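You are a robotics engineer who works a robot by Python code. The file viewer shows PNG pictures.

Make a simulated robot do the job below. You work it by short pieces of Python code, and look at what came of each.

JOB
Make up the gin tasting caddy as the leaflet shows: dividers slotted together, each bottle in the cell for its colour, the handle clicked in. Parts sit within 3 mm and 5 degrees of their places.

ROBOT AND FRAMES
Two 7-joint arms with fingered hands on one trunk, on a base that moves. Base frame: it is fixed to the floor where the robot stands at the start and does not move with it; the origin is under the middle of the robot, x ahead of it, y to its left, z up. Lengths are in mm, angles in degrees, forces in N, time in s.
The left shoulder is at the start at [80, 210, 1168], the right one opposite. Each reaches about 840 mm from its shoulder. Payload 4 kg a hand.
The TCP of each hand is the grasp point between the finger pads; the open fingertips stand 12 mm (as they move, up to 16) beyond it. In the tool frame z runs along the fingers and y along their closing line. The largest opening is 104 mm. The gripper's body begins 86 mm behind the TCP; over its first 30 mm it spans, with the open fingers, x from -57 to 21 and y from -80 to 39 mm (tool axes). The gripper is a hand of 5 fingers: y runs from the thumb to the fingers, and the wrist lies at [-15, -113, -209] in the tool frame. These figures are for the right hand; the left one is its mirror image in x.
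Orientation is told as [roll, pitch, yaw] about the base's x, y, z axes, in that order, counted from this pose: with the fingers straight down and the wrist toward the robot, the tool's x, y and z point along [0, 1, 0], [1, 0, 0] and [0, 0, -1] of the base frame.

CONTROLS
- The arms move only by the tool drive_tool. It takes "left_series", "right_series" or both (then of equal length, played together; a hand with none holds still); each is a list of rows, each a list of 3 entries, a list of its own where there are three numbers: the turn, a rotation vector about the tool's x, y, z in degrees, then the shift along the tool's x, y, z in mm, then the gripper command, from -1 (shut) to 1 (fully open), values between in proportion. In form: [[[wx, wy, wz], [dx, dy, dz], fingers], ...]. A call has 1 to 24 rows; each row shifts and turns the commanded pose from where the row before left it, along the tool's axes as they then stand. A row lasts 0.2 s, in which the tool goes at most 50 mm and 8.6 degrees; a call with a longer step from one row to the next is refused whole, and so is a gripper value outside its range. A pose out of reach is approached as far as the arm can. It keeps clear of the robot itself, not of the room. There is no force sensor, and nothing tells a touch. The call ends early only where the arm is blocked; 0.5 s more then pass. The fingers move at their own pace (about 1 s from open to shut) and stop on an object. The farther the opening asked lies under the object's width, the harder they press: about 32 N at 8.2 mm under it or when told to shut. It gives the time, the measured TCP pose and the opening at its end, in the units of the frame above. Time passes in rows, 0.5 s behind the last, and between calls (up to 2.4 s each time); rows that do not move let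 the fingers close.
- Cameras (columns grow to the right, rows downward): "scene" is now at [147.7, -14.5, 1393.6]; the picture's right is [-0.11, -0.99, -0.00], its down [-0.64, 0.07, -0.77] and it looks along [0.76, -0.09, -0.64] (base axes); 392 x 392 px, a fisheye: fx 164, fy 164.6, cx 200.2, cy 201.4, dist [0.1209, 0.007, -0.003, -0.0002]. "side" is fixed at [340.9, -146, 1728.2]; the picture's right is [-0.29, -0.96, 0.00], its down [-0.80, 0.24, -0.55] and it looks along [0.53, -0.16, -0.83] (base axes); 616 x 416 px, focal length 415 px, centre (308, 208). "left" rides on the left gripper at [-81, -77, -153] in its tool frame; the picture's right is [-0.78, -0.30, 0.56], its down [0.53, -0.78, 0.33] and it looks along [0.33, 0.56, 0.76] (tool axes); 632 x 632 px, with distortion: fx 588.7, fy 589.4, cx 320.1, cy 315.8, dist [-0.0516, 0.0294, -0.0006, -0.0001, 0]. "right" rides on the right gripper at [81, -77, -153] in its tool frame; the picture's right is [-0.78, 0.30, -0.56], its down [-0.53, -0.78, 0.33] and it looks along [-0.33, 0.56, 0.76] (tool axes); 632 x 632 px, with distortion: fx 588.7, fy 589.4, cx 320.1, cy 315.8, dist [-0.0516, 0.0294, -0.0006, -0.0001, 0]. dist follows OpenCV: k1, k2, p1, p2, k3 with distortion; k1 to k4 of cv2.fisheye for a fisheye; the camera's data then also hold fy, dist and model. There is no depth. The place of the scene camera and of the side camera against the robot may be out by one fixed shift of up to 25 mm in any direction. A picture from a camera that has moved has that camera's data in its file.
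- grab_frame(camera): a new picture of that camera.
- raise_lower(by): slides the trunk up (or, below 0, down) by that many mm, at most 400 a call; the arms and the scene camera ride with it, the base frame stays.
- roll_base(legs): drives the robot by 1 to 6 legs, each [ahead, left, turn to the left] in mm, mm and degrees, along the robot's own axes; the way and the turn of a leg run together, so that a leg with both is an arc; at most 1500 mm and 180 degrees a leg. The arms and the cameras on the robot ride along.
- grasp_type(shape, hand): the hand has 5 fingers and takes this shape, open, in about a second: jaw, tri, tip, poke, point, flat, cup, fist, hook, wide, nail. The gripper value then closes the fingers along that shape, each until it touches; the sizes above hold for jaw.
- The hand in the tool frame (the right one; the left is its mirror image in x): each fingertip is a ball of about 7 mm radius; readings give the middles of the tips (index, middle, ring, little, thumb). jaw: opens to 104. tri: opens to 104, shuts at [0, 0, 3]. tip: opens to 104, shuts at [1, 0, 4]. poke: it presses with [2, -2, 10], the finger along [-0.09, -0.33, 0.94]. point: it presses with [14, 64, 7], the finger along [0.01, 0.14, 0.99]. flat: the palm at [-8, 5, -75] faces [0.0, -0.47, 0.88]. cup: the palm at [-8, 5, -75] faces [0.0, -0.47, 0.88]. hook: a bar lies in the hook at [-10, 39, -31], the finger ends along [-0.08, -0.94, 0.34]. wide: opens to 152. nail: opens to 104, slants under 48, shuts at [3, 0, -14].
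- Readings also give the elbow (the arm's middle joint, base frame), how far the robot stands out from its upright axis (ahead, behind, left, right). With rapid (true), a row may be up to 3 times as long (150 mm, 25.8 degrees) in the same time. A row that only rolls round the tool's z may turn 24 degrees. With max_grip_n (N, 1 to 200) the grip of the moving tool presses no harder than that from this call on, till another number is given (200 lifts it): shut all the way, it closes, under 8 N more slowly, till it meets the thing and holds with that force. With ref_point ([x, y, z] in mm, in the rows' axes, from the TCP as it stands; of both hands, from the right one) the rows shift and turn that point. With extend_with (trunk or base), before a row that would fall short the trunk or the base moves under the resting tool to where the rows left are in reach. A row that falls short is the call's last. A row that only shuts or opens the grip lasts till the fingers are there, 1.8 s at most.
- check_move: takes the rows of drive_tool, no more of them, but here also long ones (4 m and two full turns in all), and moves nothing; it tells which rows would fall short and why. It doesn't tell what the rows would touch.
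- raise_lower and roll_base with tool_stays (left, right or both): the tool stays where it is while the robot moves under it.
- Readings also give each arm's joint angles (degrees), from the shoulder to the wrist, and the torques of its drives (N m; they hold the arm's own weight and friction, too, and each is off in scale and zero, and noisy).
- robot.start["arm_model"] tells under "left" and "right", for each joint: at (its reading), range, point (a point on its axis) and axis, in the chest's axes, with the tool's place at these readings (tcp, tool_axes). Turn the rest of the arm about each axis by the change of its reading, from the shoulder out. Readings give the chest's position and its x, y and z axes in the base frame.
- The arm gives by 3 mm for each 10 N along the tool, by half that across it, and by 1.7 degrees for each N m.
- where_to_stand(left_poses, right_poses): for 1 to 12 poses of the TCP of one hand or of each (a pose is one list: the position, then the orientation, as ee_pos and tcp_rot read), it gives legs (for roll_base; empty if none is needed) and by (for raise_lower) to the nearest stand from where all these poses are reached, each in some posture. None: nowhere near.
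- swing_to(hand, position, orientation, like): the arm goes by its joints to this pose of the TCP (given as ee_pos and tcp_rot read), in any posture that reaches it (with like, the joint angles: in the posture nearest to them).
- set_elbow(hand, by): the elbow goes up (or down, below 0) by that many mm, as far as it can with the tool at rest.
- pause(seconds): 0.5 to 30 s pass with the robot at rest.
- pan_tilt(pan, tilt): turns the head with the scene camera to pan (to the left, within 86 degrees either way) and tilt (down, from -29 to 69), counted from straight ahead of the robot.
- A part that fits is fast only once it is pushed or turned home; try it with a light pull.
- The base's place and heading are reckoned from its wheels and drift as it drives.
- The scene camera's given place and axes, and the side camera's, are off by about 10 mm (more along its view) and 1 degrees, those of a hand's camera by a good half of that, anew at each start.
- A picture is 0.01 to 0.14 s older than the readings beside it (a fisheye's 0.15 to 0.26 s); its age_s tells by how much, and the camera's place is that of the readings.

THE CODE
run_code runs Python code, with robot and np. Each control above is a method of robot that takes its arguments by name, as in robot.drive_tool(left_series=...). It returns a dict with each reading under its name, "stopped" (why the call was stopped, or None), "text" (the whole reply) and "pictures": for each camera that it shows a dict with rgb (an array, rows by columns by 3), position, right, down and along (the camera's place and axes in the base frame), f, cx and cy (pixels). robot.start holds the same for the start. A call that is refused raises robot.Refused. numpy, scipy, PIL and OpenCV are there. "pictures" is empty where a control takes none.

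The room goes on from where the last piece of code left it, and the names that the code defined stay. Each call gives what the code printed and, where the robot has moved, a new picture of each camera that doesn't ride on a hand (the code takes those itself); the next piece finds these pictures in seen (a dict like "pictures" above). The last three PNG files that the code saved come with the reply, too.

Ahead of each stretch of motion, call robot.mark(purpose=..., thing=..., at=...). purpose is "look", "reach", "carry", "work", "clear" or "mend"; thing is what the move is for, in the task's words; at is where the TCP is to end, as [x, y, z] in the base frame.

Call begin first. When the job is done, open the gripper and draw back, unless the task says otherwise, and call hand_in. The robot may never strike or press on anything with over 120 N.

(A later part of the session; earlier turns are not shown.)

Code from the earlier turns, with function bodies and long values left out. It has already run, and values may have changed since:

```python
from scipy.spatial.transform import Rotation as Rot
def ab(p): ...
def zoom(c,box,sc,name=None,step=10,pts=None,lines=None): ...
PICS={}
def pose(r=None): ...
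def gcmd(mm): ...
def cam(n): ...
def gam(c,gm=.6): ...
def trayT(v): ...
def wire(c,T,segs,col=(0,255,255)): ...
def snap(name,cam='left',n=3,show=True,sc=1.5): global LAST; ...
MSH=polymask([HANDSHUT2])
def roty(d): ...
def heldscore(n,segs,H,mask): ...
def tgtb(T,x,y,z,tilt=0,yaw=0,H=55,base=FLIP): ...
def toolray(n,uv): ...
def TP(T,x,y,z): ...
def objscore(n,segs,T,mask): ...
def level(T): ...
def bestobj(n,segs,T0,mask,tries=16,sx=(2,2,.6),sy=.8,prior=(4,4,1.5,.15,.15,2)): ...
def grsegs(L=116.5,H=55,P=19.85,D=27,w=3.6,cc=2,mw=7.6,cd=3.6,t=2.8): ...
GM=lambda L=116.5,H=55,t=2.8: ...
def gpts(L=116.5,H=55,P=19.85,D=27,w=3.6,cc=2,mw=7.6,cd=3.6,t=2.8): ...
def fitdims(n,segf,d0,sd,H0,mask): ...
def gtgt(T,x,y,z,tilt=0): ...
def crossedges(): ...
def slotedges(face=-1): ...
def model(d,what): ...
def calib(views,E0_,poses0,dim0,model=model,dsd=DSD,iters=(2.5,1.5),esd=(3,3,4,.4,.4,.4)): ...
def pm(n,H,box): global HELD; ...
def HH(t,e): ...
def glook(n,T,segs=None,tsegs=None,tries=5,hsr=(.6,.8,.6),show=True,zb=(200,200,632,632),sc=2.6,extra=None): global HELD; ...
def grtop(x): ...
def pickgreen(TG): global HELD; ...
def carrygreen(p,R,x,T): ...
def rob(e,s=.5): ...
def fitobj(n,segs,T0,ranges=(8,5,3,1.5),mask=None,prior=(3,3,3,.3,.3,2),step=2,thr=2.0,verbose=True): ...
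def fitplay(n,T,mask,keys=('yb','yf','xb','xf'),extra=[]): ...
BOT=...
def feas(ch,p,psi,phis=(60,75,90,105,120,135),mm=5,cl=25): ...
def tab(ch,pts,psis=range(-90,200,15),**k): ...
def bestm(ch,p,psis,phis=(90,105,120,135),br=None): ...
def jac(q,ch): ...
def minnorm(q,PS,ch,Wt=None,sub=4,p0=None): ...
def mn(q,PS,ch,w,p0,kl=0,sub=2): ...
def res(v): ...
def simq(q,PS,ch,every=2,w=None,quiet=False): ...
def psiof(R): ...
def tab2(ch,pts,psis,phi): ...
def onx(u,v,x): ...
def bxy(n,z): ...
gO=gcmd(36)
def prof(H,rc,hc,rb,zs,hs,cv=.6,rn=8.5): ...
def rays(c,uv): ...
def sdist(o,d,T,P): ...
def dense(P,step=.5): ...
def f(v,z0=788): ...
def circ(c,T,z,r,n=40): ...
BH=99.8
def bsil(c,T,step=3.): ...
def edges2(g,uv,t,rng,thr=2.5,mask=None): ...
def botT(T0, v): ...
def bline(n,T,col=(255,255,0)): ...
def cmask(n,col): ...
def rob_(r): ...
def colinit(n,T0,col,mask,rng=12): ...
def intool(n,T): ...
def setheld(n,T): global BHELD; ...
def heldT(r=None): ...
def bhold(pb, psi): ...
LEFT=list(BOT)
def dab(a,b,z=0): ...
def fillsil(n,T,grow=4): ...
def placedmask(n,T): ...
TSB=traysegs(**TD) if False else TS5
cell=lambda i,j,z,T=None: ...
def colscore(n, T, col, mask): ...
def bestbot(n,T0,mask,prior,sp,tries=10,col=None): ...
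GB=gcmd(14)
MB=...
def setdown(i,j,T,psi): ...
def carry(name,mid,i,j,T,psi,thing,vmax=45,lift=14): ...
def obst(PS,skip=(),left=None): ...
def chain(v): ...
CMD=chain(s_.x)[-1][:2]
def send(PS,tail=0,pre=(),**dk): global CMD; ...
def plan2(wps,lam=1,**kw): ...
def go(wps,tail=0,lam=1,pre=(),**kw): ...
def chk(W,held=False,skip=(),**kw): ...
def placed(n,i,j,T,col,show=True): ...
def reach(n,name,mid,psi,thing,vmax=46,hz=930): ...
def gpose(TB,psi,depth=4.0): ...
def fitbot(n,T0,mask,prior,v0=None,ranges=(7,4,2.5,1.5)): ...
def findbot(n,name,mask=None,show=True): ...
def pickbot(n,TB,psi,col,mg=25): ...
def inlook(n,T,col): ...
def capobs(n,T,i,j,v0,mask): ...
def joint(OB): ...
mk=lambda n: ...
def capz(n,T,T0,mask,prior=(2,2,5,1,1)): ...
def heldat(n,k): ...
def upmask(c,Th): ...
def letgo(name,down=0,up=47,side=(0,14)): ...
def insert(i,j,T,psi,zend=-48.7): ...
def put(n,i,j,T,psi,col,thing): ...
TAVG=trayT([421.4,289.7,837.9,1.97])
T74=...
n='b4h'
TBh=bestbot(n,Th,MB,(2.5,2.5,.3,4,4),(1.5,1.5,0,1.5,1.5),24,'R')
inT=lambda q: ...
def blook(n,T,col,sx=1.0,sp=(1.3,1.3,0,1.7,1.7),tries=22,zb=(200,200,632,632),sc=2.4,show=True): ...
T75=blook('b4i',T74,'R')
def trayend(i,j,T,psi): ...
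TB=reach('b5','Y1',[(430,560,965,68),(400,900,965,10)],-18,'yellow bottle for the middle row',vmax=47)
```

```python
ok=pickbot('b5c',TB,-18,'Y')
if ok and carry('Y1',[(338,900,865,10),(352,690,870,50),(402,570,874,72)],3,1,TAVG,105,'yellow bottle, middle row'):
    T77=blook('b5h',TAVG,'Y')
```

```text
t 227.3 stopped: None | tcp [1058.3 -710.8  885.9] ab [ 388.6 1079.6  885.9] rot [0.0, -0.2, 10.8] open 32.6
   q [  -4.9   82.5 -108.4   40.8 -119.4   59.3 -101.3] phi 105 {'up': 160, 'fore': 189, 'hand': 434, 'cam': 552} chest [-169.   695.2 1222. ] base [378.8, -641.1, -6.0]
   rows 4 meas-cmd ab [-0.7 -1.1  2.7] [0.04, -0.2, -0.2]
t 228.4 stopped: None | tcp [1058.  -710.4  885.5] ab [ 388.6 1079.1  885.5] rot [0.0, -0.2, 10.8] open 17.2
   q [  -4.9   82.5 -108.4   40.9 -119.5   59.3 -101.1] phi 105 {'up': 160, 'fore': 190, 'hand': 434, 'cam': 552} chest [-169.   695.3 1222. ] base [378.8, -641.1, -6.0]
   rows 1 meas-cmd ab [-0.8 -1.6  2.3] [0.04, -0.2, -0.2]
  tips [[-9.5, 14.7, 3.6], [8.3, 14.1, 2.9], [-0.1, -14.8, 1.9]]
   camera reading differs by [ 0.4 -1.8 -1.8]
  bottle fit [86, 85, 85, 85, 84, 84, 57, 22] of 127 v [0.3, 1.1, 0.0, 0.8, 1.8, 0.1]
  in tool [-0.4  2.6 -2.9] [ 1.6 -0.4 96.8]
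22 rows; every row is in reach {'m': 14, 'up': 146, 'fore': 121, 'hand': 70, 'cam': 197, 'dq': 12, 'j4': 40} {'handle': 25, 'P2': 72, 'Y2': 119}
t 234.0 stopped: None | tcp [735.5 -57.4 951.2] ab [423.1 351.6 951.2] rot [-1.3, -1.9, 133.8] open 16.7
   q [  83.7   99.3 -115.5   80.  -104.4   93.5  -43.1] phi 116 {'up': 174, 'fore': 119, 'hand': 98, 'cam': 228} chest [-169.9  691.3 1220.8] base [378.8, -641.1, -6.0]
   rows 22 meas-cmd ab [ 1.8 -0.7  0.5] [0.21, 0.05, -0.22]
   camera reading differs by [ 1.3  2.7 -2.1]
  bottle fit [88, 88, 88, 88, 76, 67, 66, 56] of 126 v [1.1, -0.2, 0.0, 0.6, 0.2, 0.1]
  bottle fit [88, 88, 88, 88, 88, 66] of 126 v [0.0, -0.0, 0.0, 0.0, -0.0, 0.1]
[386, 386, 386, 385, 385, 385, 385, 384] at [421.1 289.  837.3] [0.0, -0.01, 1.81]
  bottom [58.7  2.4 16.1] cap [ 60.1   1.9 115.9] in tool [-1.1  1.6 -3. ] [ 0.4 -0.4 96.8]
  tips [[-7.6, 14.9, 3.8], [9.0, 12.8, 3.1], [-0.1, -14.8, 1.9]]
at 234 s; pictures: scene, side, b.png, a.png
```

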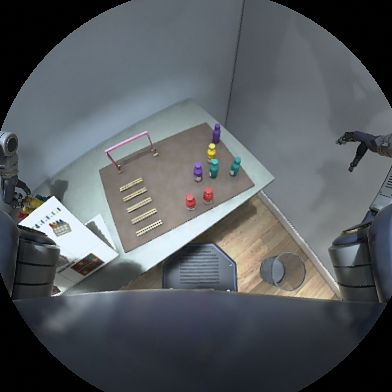

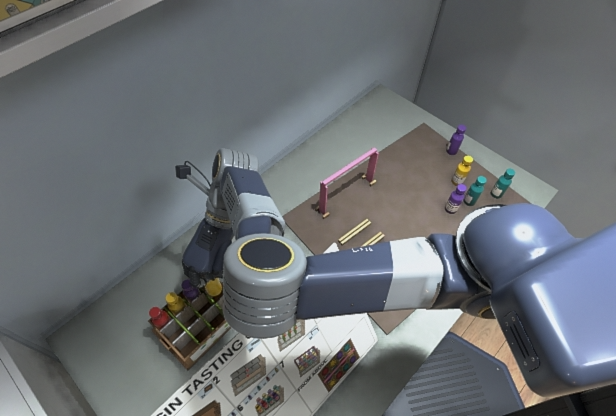

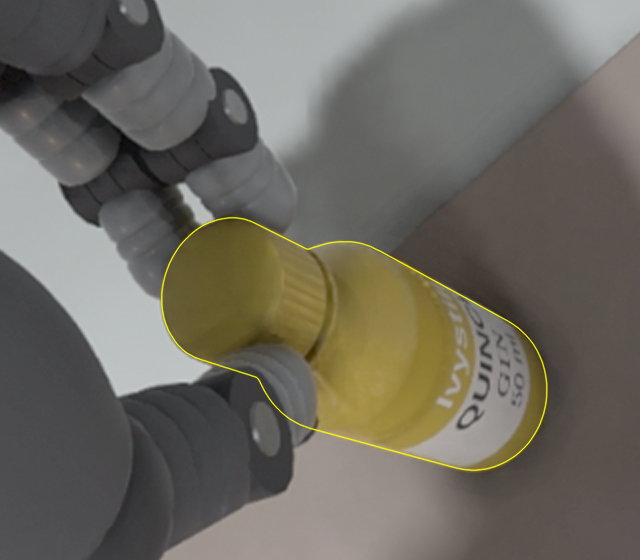

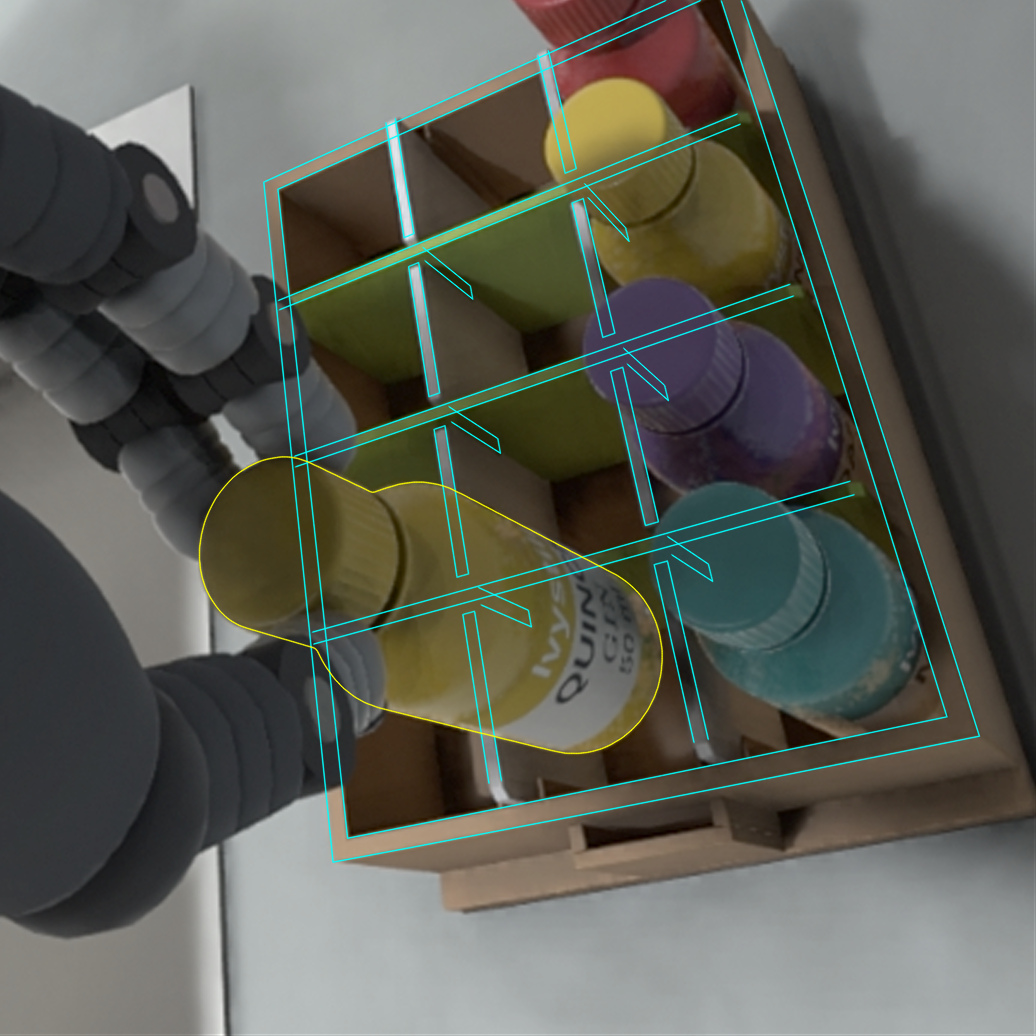

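```python
def offs(i,j,T): return (T[0].T@(heldT()[1]-cell(i,j,0,T)))[:2]
def place(n,i,j,T,psi,col,thing):
    d=offs(i,j,T)
    if np.abs(d).max()>1.9:
        go([bhold(cell(i,j,13,T)+dab(-.4,0),psi)+(GB,2.5)],lam=.15,tail=0,ease=False)
        T=blook(n+'i',T,col,show=True); d=offs(i,j,T)
        if np.abs(d).max()>1.9: print('STILL OFF',d); return T
    return put(n,i,j,T,psi,col,thing)
T78=place('b5',3,1,T77,105,'Y','yellow bottle, middle row')
```

```text
t 234.8 stopped: None | tcp [732.3 -59.1 947. ] ab [419.5 351.5 947. ] rot [-1.0, -1.2, 133.8] open 16.7
   q [  84.4   99.2 -115.4   80.6 -104.    93.2  -43.5] phi 115 {'up': 174, 'fore': 117, 'hand': 95, 'cam': 224} chest [-169.9  691.3 1220.8] base [378.8, -641.1, -6.0]
   rows 2 meas-cmd ab [ 0.1 -0.6 -0.5] [0.13, -0.06, -0.21]
   camera reading differs by [1.7 0.9 0.5]
  bottle fit [90, 90, 90, 90, 90, 90, 90, 90] of 127 v [0.0, -0.0, 0.0, 0.1, -0.1, 0.1]
  bottle fit [91, 90, 90, 90, 90, 32] of 128 v [-0.0, -0.0, 0.0, 0.0, -0.0, 0.1]
[416, 416, 416, 416, 416, 416, 416, 416] at [421.7 289.5 837.2] [0.0, -0.0, 1.91]
  bottom [60.2 -2.3 13.3] cap [ 60.3  -2.6 113.1] in tool [-1.1  1.6 -3. ] [ 0.3 -0.4 96.8]
  tips [[-7.6, 14.9, 3.8], [9.0, 12.8, 3.1], [-0.1, -14.8, 1.9]]
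STILL OFF [ 0.1 -2.3]
at 235 s; pictures: scene, side, a.png
```

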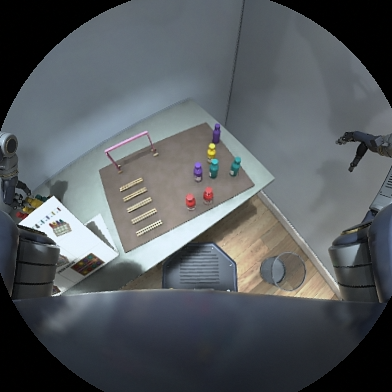

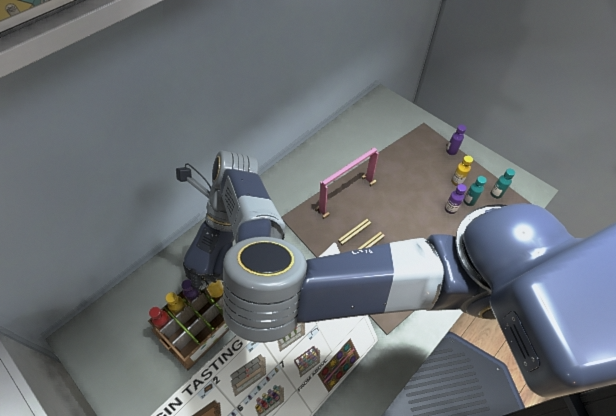

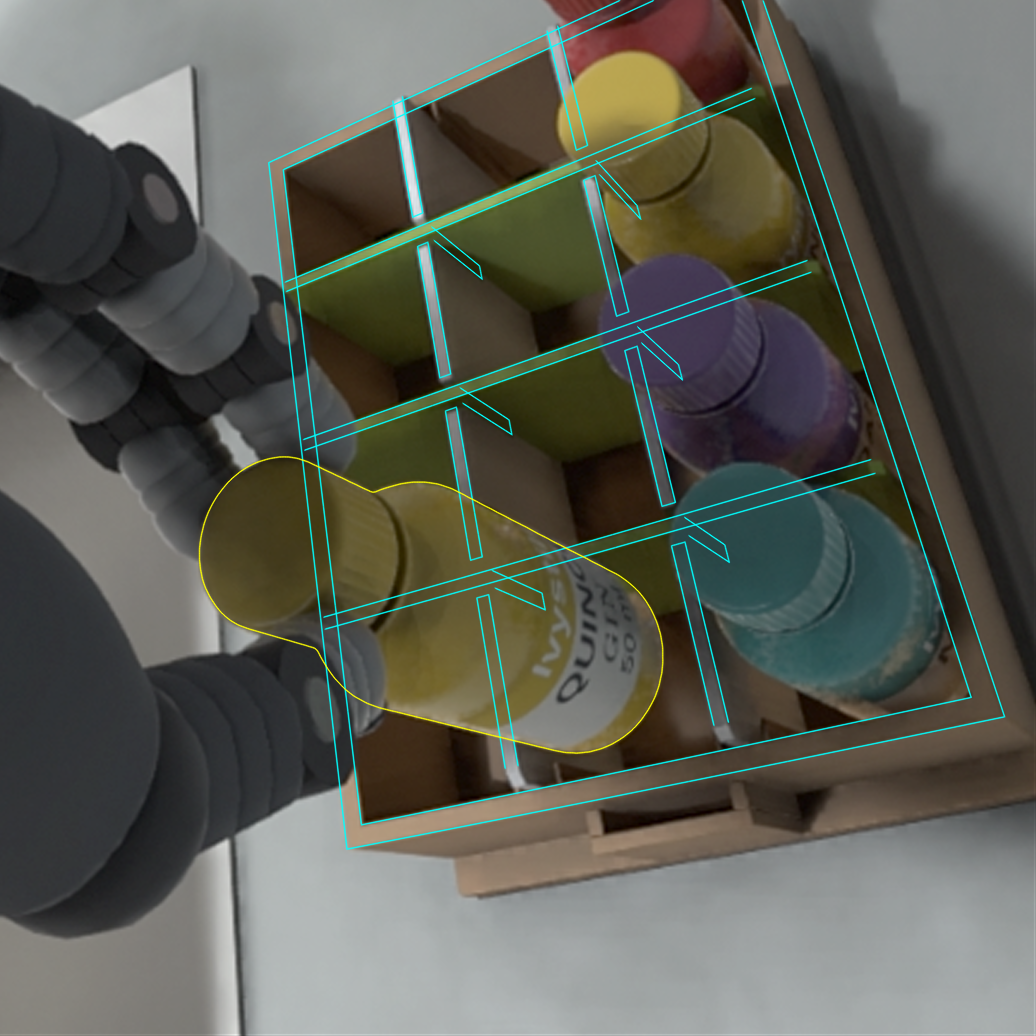

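```python
EM0=dab(.9,-1.1,0)
def epred(k):
    e=pose()[0]-CMD[0]; e[2]=0; return EM0+k*(e-EM0)
def insert(i,j,T,psi,zend=-48.7):
    z0=(T[0].T@(heldT()[1]-T[1]))[2]; d=np.linalg.norm(offs(i,j,T))
    def w(z,k,v): p,R=bhold(cell(i,j,z,T)+dab(-.2,0),psi); return (p-epred(k),R,GB,v)
    go([w(min(z0-.5,13),.55,1.5 if d>1.5 else 3),w(-4,.35,6),w(-39,.2,12),w(zend,.2,4)],lam=1,ease=False,tail=0)
def place(n,i,j,T,psi,col,thing):
    d=offs(i,j,T)
    if np.abs(d).max()>2.6:
        p,R=bhold(cell(i,j,13.5,T)+dab(-.2,0),psi); go([(p-epred(.55),R,GB,2.5)],tail=0,ease=False)
        T=blook(n+'i',T,col,show=True); d=offs(i,j,T)
        if np.abs(d).max()>2.6: print('STILL OFF',d); return T
    return put(n,i,j,T,psi,col,thing)
T78=put('b5',3,1,T78,105,'Y','yellow bottle, middle row')
```

```text
t 237.3 stopped: None | tcp [735.6 -57.1 888.1] ab [423.3 351.4 888.1] rot [-1.1, -1.4, 133.8] open 15.7
   q [  81.6   92.  -120.1   75.9 -108.2   88.4  -40.8] phi 116 {'up': 136, 'fore': 79, 'hand': 110, 'cam': 224} chest [-170.   693.3 1220.7] base [378.8, -641.1, -6.0]
   rows 10 meas-cmd ab [ 1.4 -0.9  2.9] [0.43, -0.06, -0.22]
[256, 256, 256, 255, 254, 154, 152, 111] at [421.3 288.7 837.5] [0.0, -0.0, 1.79]
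  expected bottom [ 60.6   1.7 -46.1] shift in grip [-0.6, 0.1, 0.1, -0.1, 0.4, -0.0] score 49 of 76
  tips [[-9.2, 15.0, 3.8], [8.3, 14.3, 3.8], [-0.5, -15.8, 2.5]] [-0.59, 12.02, 2.73, -0.16, -0.02, 0.24, 0.02]
  torques before [-0.22, 13.52, 3.11, -1.04, -0.85, 0.66, 0.12]
t 239.5 stopped: None | tcp [741.7 -70.3 933.2] ab [422.3 365.9 933.2] rot [-0.9, -1.2, 133.8] open 35.2
   q [  82.3   97.4 -115.8   80.1 -104.6   93.5  -41.3] phi 115 {'up': 160, 'fore': 109, 'hand': 101, 'cam': 226} chest [-168.9  692.4 1218.2] base [378.8, -641.1, -6.0]
   rows 6 meas-cmd ab [ 0.3 -0.4  1. ] [0.15, -0.06, -0.21]
[340, 340, 340, 340, 339, 339, 339, 339] at [420.4 288.7 837.3] [0.0, -0.01, 1.91]
  cell (3, 0) off [-1.4  2.1]
  cell (2, 0) off [ 1.4 -1.1]
  cell (1, 0) off [0.6 0.3]
  cell (0, 0) off [-1.2 -0.1]
  cell (3, 1) off [0.3 1.1]
at 240 s; pictures: scene, side, b.png, a.png
```

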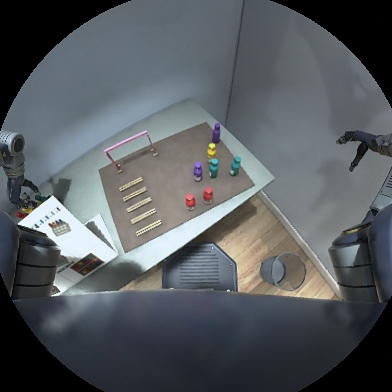

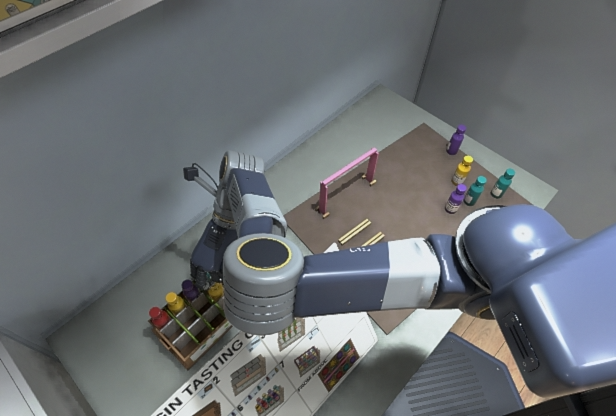

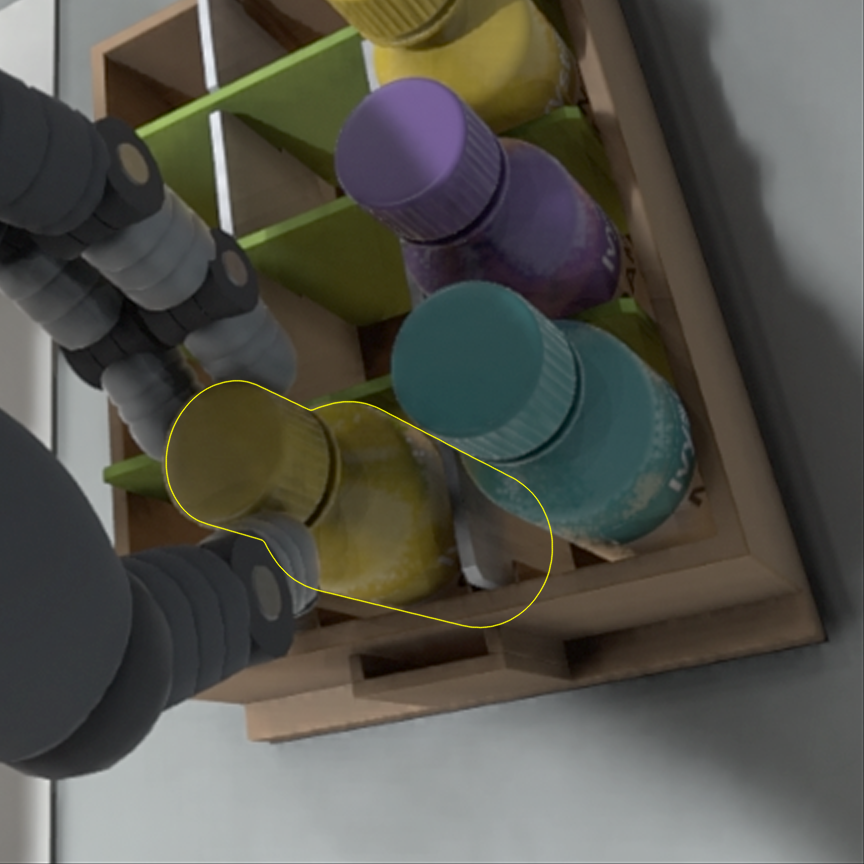

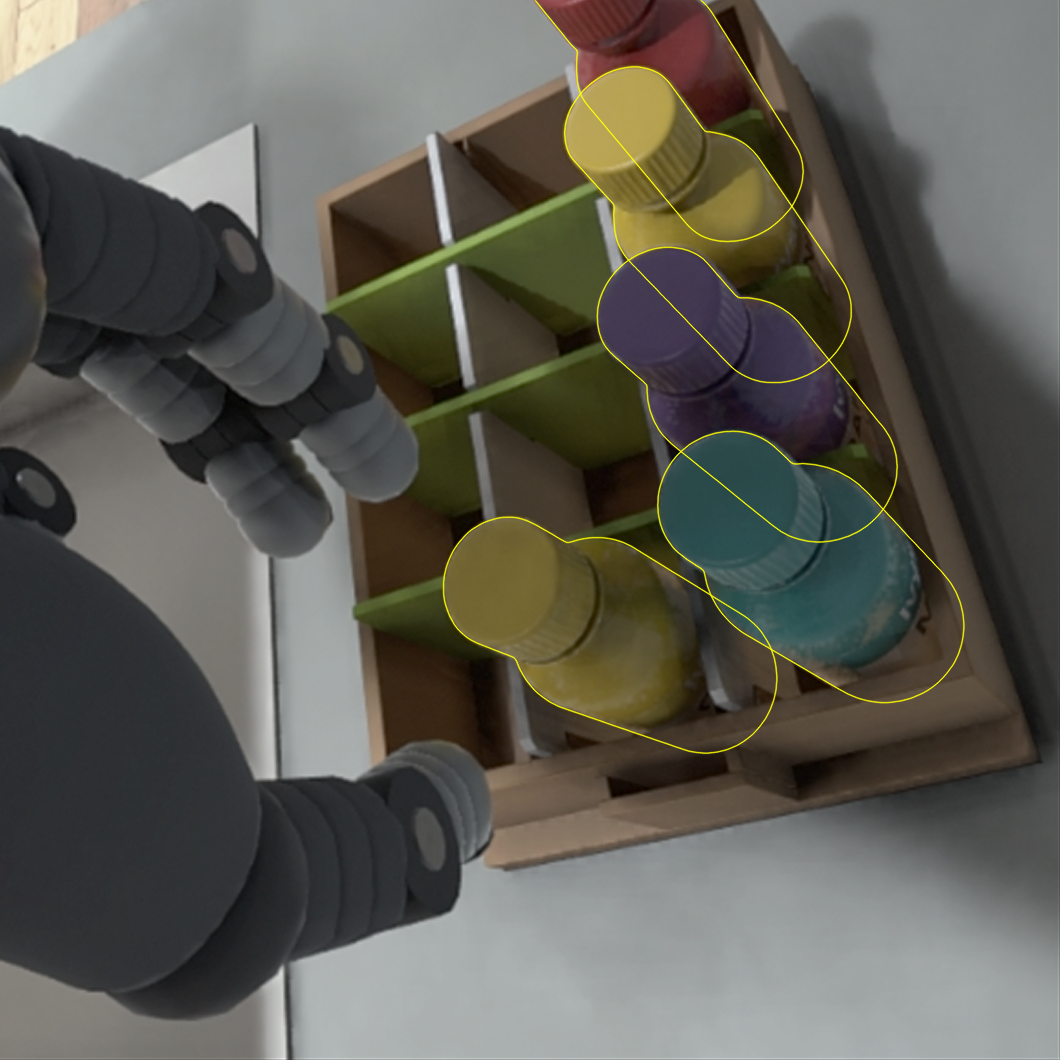

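```python
OFF=np.array([-3.5,1.]); TAVG=trayT([421.2,289.3,837.6,1.92])
TB=reach('b6','R2',[(398,585,950,70),(230,755,950,22)],-12,'red bottle for the middle row')
```

```text
18 rows; every row is in reach {'m': 8, 'up': 130, 'fore': 103, 'hand': 64, 'cam': 191, 'dq': 7, 'j4': 84} {}
t 244.3 stopped: None | tcp [ 689.1 -653.4  930.3] ab [ 93.6 850.4 930.3] rot [0.1, -0.3, 16.9] open 35.2
   q [  -6.5   98.6 -115.7  121.8 -113.8   96.9  -26.1] phi 111 {'up': 197, 'fore': 243, 'hand': 263, 'cam': 401} chest [-170.2  692.6 1217.7] base [378.8, -641.1, -6.0]
   rows 18 meas-cmd ab [ 0.1 -3.6  0.3] [0.18, -0.26, -0.1]
  bottle fit [83, 82, 82, 82, 82, 82] of 113 v [0.6, -0.3, -0.1, 0.3, 0.0, 0.1]
R2 at [ 94.7 851.  787.4] off [-2.3 -2. ]
at 244 s; pictures: scene, side, a.png
```

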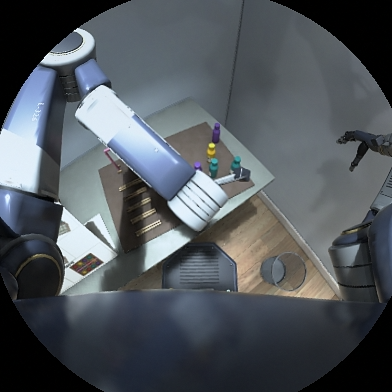

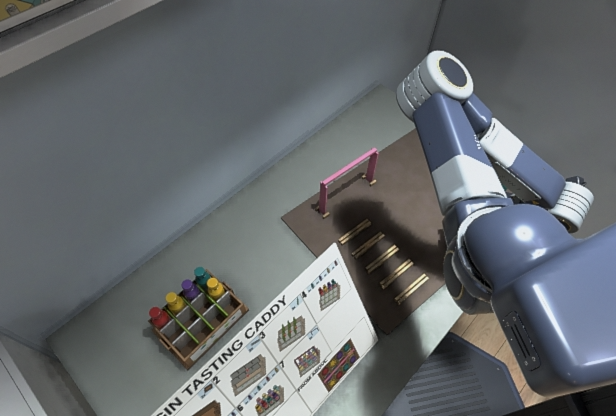

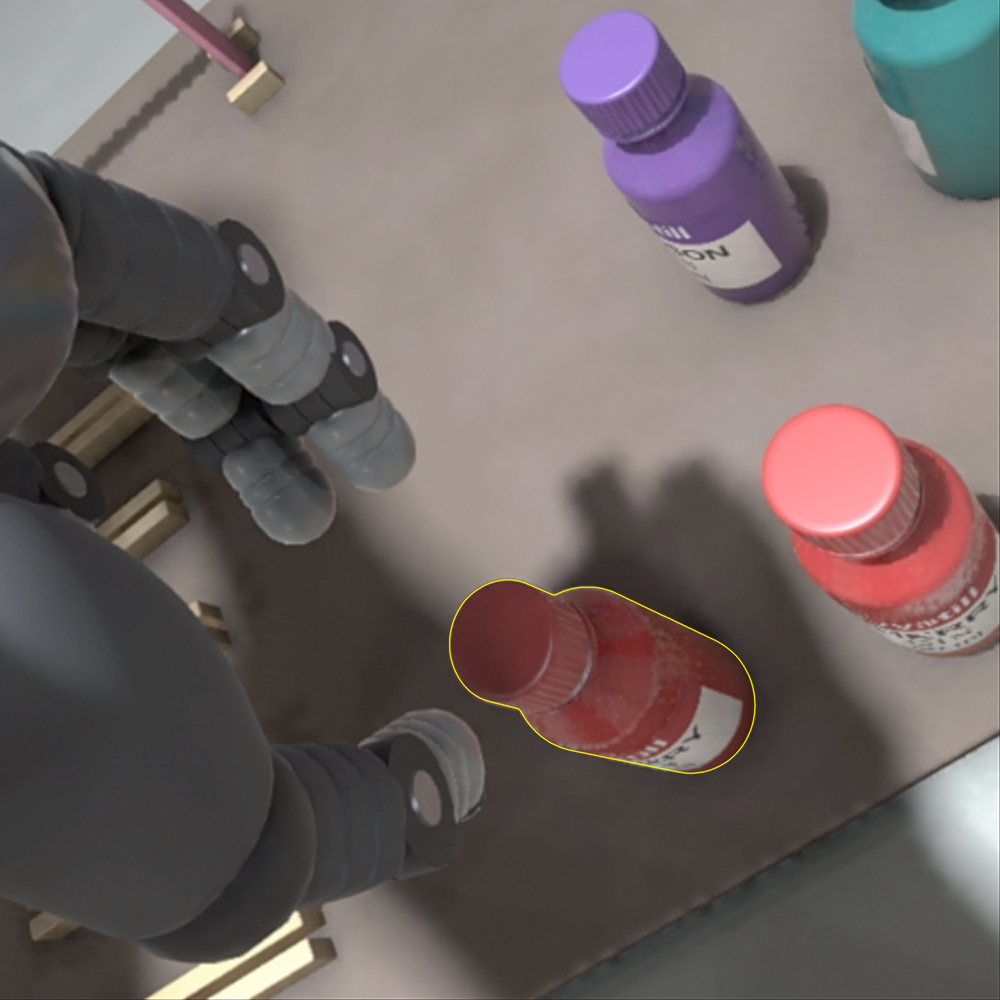

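```python
CMD=(CMD[0]+dab(.3,-1.3,0),Rot.from_rotvec(np.radians([0,-.13,-.13])).as_matrix()@CMD[1]); EM0=dab(.6,.2,0)
def pickbot(n,TB,psi,col,mg=25):
    G,Rg=gpose(TB,psi)
    go([(G+[0,0,20],Rg,gO,17),(G,Rg,gcmd(32),11)],ease=False,tail=0,lam=.7)
    send([],pre=[GB],max_grip_n=mg); print('  tips',[LAST['left_fingertips'][i] for i in (0,1,4)])
    snap(n,show=False); T=bestbot(n,(TB[0],TB[1]+[0,0,.8]),MB,(2.5,2.5,.3,2,2),(1.2,1.2,0,.8,.8),12,col); setheld(n,T); a_,b_=intool(n,T); print('  in tool',a_,b_)
    zoom(gam(PICS[n],.6),(200,280,520,560),2,'b.png',lines=bline(n,T))
    tp=LAST['left_fingertips']; return np.abs(a_-[-1.5,1.5,-4]).max()<3.5 and np.abs(b_[:2]).max()<6 and 24<(tp[0][1]+tp[1][1])/2-tp[4][1]<34
ok=pickbot('b6c',TB,-12,'R')
if ok and carry('R2',[(190,790,850,8),(388,605,882,66)],2,1,TAVG,125,'red bottle, middle row',vmax=47):
    T79=blook('b6h',TAVG,'R')
```

```text
t 245.6 stopped: None | tcp [ 688.8 -651.   884.4] ab [ 94.5 848.1 884.4] rot [0.1, -0.3, 16.9] open 31.8
   q [  -8.8   92.3 -123.6  118.2 -121.1   93.6  -22.7] phi 111 {'up': 190, 'fore': 231, 'hand': 252, 'cam': 388} chest [-170.2  692.7 1217.8] base [378.8, -641.1, -6.0]
   rows 4 meas-cmd ab [ 0.3 -2.4  1.3] [0.18, -0.26, -0.1]
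t 246.7 stopped: None | tcp [ 688.9 -650.9  884.5] ab [ 94.6 848.1 884.5] rot [0.1, -0.3, 16.9] open 16.2
   q [  -8.8   92.3 -123.6  118.2 -121.1   93.7  -22.7] phi 111 {'up': 190, 'fore': 231, 'hand': 252, 'cam': 388} chest [-170.1  692.7 1217.7] base [378.8, -641.1, -6.0]
   rows 1 meas-cmd ab [ 0.4 -2.5  1.4] [0.18, -0.26, -0.1]
  tips [[-8.5, 16.2, 4.4], [8.1, 14.0, 2.4], [0.7, -14.7, 3.1]]
   camera reading differs by [ 1.8 -2.  -0.5]
  bottle fit [90, 90, 90, 89, 89, 89, 89, 89] of 128 v [1.6, 1.2, 0.1, 0.5, 1.2, 0.0]
  in tool [-1.5  2.1 -3.8] [ 0.4  0.1 95.9]
23 rows; every row is in reach {'m': 7, 'up': 181, 'fore': 148, 'hand': 64, 'cam': 201, 'dq': 9, 'j4': 66} {'R3': 35, 'handle': 55, 'P3': 89}
t 252.5 stopped: None | tcp [709.  -24.4 951.6] ab [415.9 309.9 951.6] rot [-1.0, -1.1, 153.6] open 14.1
   q [  83.2   97.8 -115.8   66.7  -96.9   98.8  -38.8] phi 116 {'up': 162, 'fore': 124, 'hand': 102, 'cam': 236} chest [-168.8  692.9 1217.5] base [378.8, -641.1, -6.0]
   rows 23 meas-cmd ab [-3.4 -1.6  2.1] [-0.1, 0.01, -0.41]
   camera reading differs by [ 2.1  0.1 -1.3]
  bottle fit [103, 103, 103, 102, 85, 84, 81, 77] of 128 v [2.3, 0.2, -0.0, 0.6, 0.3, 0.0]
  bottle fit [104, 103, 103, 103, 103, 103] of 128 v [0.0, 0.0, 0.0, -0.0, 0.0, 0.0]
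[346, 346, 345, 345, 345, 344, 344, 343] at [421.1 289.4 837.6] [0.0, 0.0, 1.83]
  bottom [18.6 -2.7 17.5] cap [ 19.4  -2.7 117.3] in tool [-2.6  0.1 -3.8] [-1.4 -1.1 95.9]
  tips [[-8.4, 15.0, 4.3], [8.7, 13.1, 2.7], [0.3, -15.8, 2.5]]
at 253 s; pictures: scene, side, b.png, a.png
```

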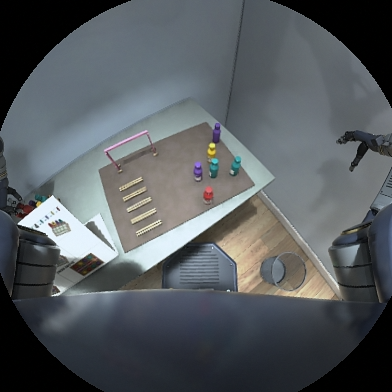

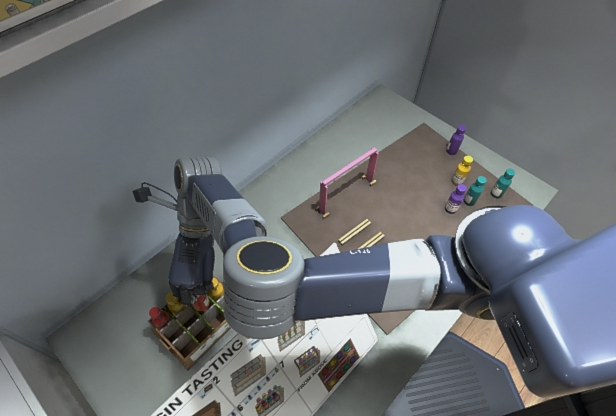

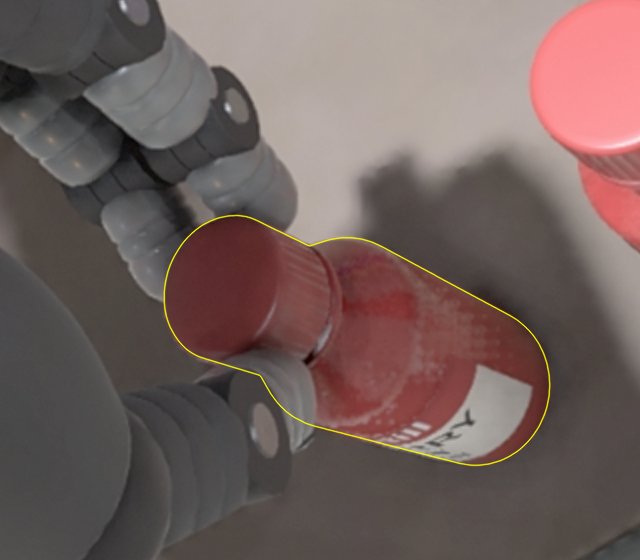

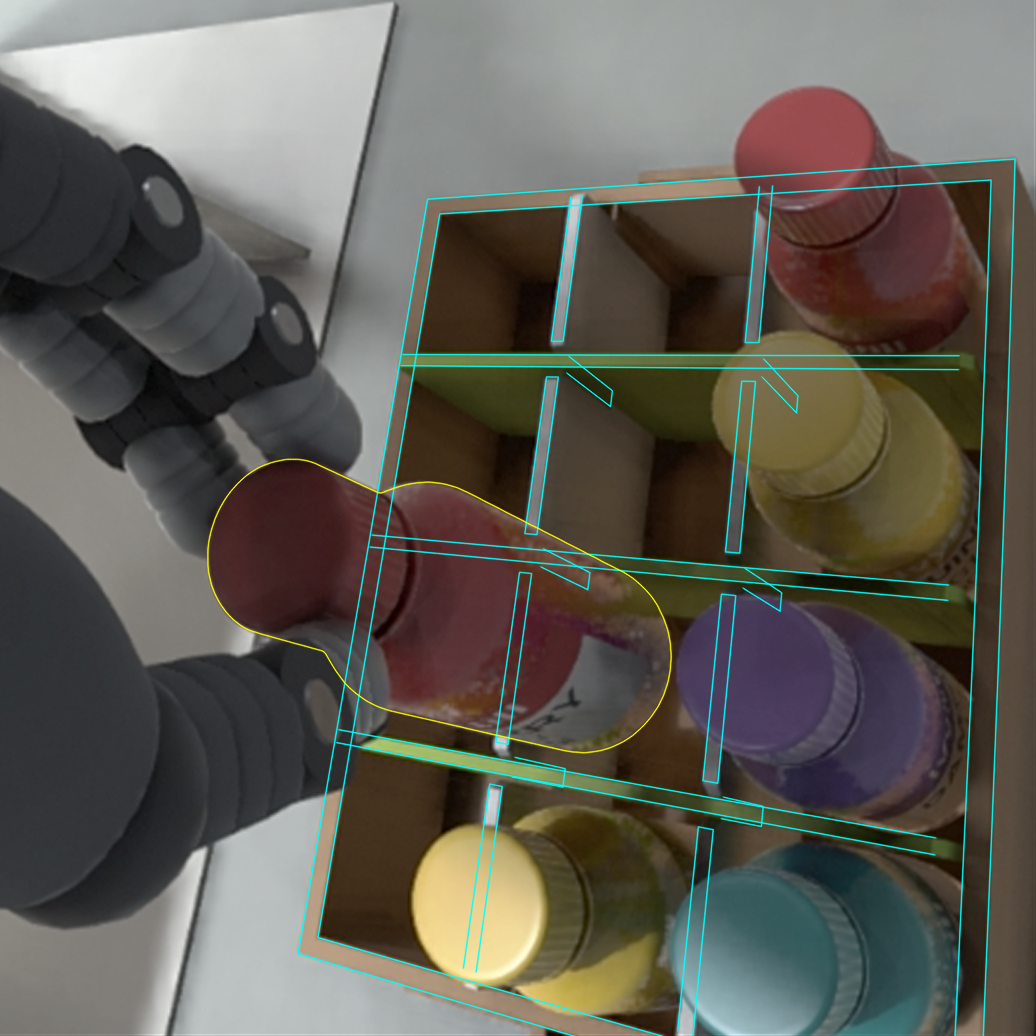

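```python
T80=place('b6',2,1,T79,125,'R','red bottle, middle row')
```

```text
t 253.4 stopped: None | tcp [711.3 -24.4 949.6] ab [417.9 311.  949.6] rot [-0.7, -0.4, 153.9] open 14.6
   q [  83.1   97.5 -115.7   66.   -96.7   98.5  -39.4] phi 116 {'up': 161, 'fore': 123, 'hand': 104, 'cam': 237} chest [-168.8  692.8 1217.5] base [378.8, -641.1, -6.0]
   rows 2 meas-cmd ab [-2.6 -0.4  2.6] [-0.14, -0.2, -0.1]
  bottle fit [91, 91, 90, 90, 88, 81, 81, 79] of 129 v [0.3, -0.1, -0.0, 0.5, -0.4, -0.0]
  bottle fit [91, 91, 90, 90, 60, 25] of 129 v [0.0, 0.0, -0.0, -0.0, 0.0, -0.0]
[336, 336, 336, 336, 336, 335, 335, 335] at [420.9 289.6 838.2] [0.0, -0.0, 1.93]
  bottom [20.3  0.3 15.1] cap [ 20.3  -0.9 114.9] in tool [-2.7 -0.3 -3.8] [-2.5 -1.6 96. ]
  tips [[-8.4, 15.0, 4.3], [7.5, 13.7, 3.7], [-0.5, -17.2, 2.9]]
t 255.7 stopped: None | tcp [711.8 -22.9 888.2] ab [419.1 309.9 888.2] rot [-0.1, -0.8, 153.8] open 15.1
   q [  80.6   90.3 -119.4   61.1  -99.5   93.7  -38.3] phi 116 {'up': 121, 'fore': 82, 'hand': 121, 'cam': 234} chest [-170.8  692.3 1215.9] base [378.8, -641.1, -6.0]
   rows 9 meas-cmd ab [ 0.1 -0.8  2.7] [0.02, 0.02, -0.2]
[241, 240, 240, 240, 238, 237, 237, 157] at [421.3 288.5 837.4] [0.0, -0.01, 1.95]
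  expected bottom [ 19.5  -0.4 -45.3] shift in grip [-0.3, 0.1, 0.1, -0.9, 0.7, 0.0] score 50 of 77
  tips [[-9.6, 15.6, 5.1], [9.5, 13.8, 3.4], [-0.5, -17.2, 2.9]] [-0.48, 12.79, 2.21, -0.76, -0.11, 0.43, 0.07]
  torques before [-0.18, 14.98, 2.94, -1.48, -0.68, 0.82, 0.11]
t 258.2 stopped: None | tcp [717.5 -34.3 933.2] ab [418.5 322.7 933.2] rot [0.0, -0.8, 153.8] open 33.0
   q [  81.2   95.8 -116.8   65.4  -96.4   98.2  -37.7] phi 116 {'up': 149, 'fore': 113, 'hand': 107, 'cam': 236} chest [-170.3  692.1 1215.8] base [378.8, -641.1, -6.0]
   rows 6 meas-cmd ab [-0.5 -2.   0.7] [-0.07, 0.06, -0.2]
[346, 346, 346, 346, 346, 345, 345, 239] at [420.9 289.1 837. ] [0.0, -0.0, 1.92]
  cell (3, 0) off [-1.1  2. ]
  cell (2, 0) off [ 1.4 -1.3]
  cell (1, 0) off [0.6 0.2]
  cell (0, 0) off [-1.5 -0.1]
  cell (3, 1) off [0.6 0.8]
  cell (2, 1) off [-0.4 -0.7]
at 258 s; pictures: scene, side, b.png, a.png
```

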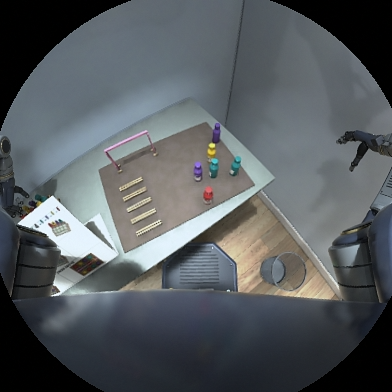

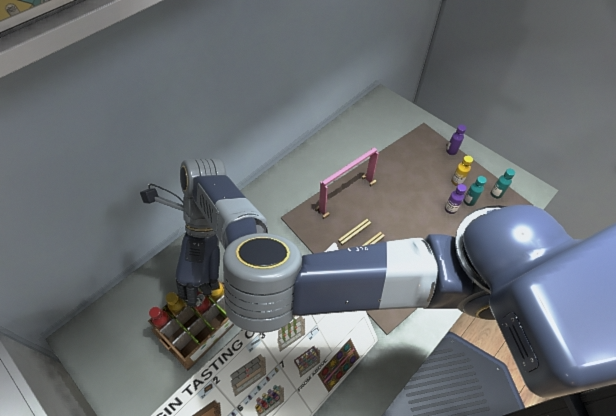

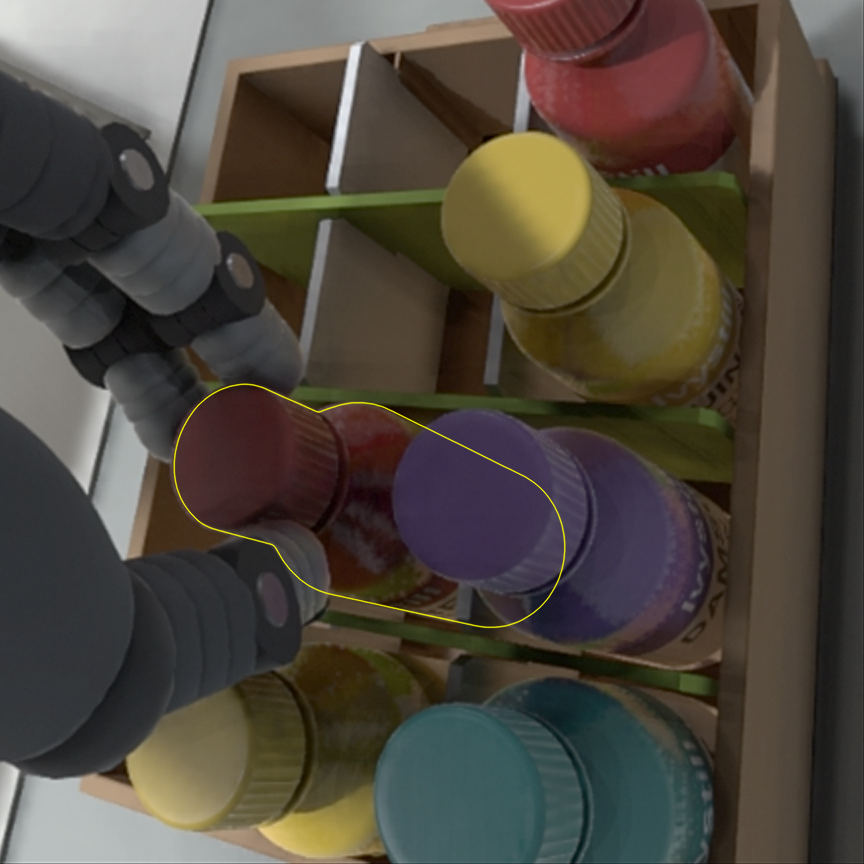

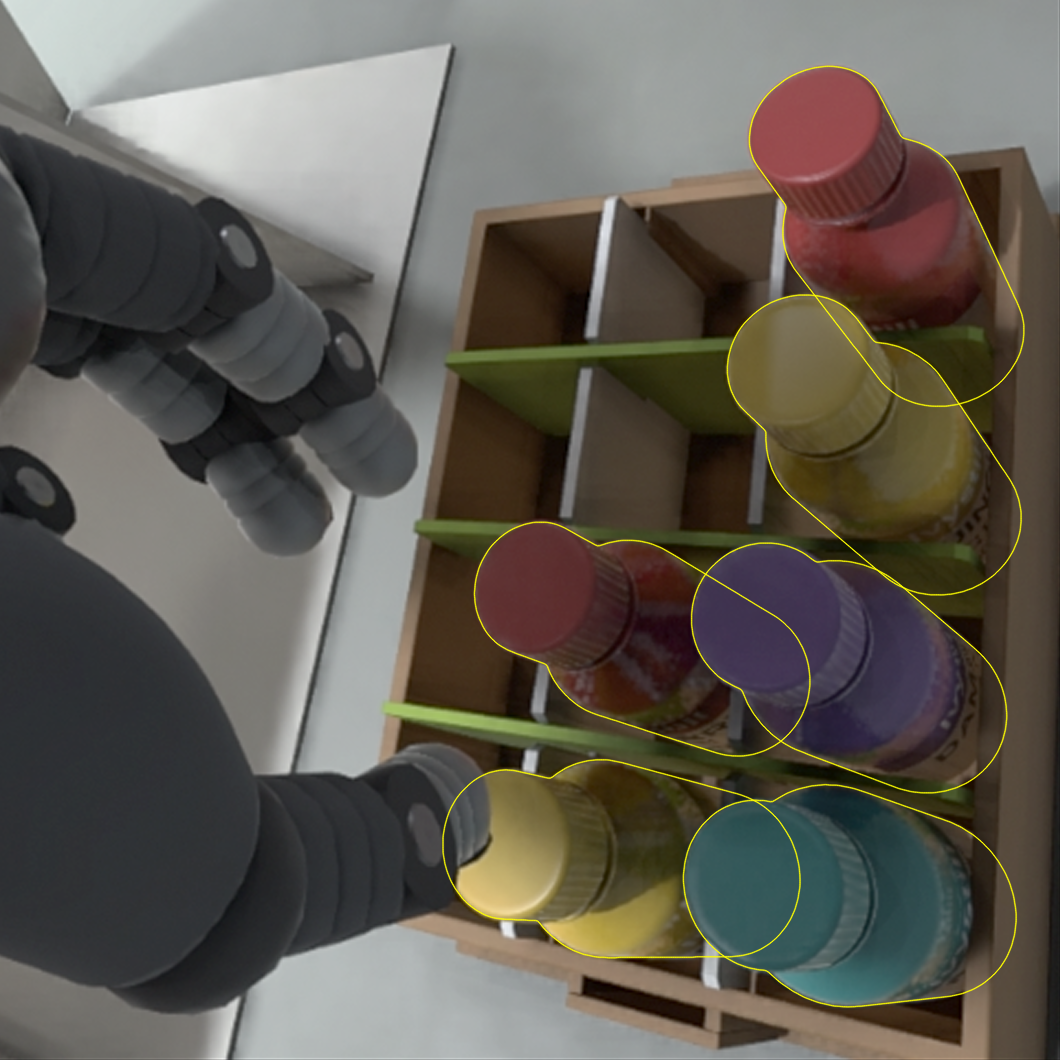

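```python
def obst(PS,skip=(),left=None):
    left=LEFT if left is None else left; out={}
    P=np.array([ab(p+R@BHELD[1]) for p,R,g in PS]); P=np.array([P[i]*(1-u)+P[i+1]*u for i in range(len(P)-1) for u in (0,.25,.5,.75)])
    def gap(h,v): return np.where((h>0)&(v>0),np.hypot(h,v),np.maximum(h,v)).min()
    for n in left:
        if n in skip: continue
        d=np.hypot(*(P[:,:2]-(np.array(BOT[n])+OFF)).T); out[n]=min(gap(d-34,P[:,2]-858),gap(d-28.3,P[:,2]-888))
    A,B=np.array([417,694.]),np.array([395,872.]); u=np.clip((P[:,:2]-A)@(B-A)/((B-A)@(B-A)),0,1); out['handle']=gap(np.linalg.norm(P[:,:2]-A-u[:,None]*(B-A),axis=1)-17-13,P[:,2]-927)
    return {k:round(float(v)) for k,v in sorted(out.items(),key=lambda x:x[1])[:3]}
def trayend(i,j,T,psi):
    if i==3: return [bhold(cell(3,j,34,T)+dab(-6,55),psi-5)+(GB,),bhold(cell(3,j,16,T)+dab(-1.2,0),psi)+(GB,25)]
    return [bhold(cell(3,j,73,T)+dab(-2,42),psi-(10+(3-i)*3))+(GB,),bhold(cell(i,j,72,T)+dab(-1.2,2),psi-2)+(GB,),bhold(cell(i,j,16,T)+dab(-1.2,.3),psi)+(GB,24)]
CMD=(CMD[0]+dab(-.2,-.8,.6),CMD[1]); EM0=dab(.4,0,0)
TB=reach('b7','T2',[(398,585,950,72),(240,860,950,14)],-8,'teal bottle for the middle row')
```

```text
21 rows; every row is in reach {'m': 12, 'up': 134, 'fore': 108, 'hand': 70, 'cam': 196, 'dq': 8, 'j4': 70} {}
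t 263.3 stopped: None | tcp [ 812.3 -755.4  929.5] ab [151.9 999.3 929.5] rot [-0.1, 0.0, 21.0] open 33.0
   q [ -10.4   94.8 -111.2   87.  -114.5   91.   -51.8] phi 109 {'up': 195, 'fore': 243, 'hand': 390, 'cam': 518} chest [-170.9  694.  1215.2] base [378.8, -641.1, -6.0]
   rows 21 meas-cmd ab [-3.6 -1.7 -0.5] [-0.09, -0.04, -0.0]
  bottle fit [76, 76, 76, 76, 76, 75] of 111 v [0.3, -0.2, -0.0, 0.1, -0.1, -0.1]
T2 at [153.7 998.9 787.5] off [-5.3 -1.1]
at 263 s; pictures: scene, side, a.png
```

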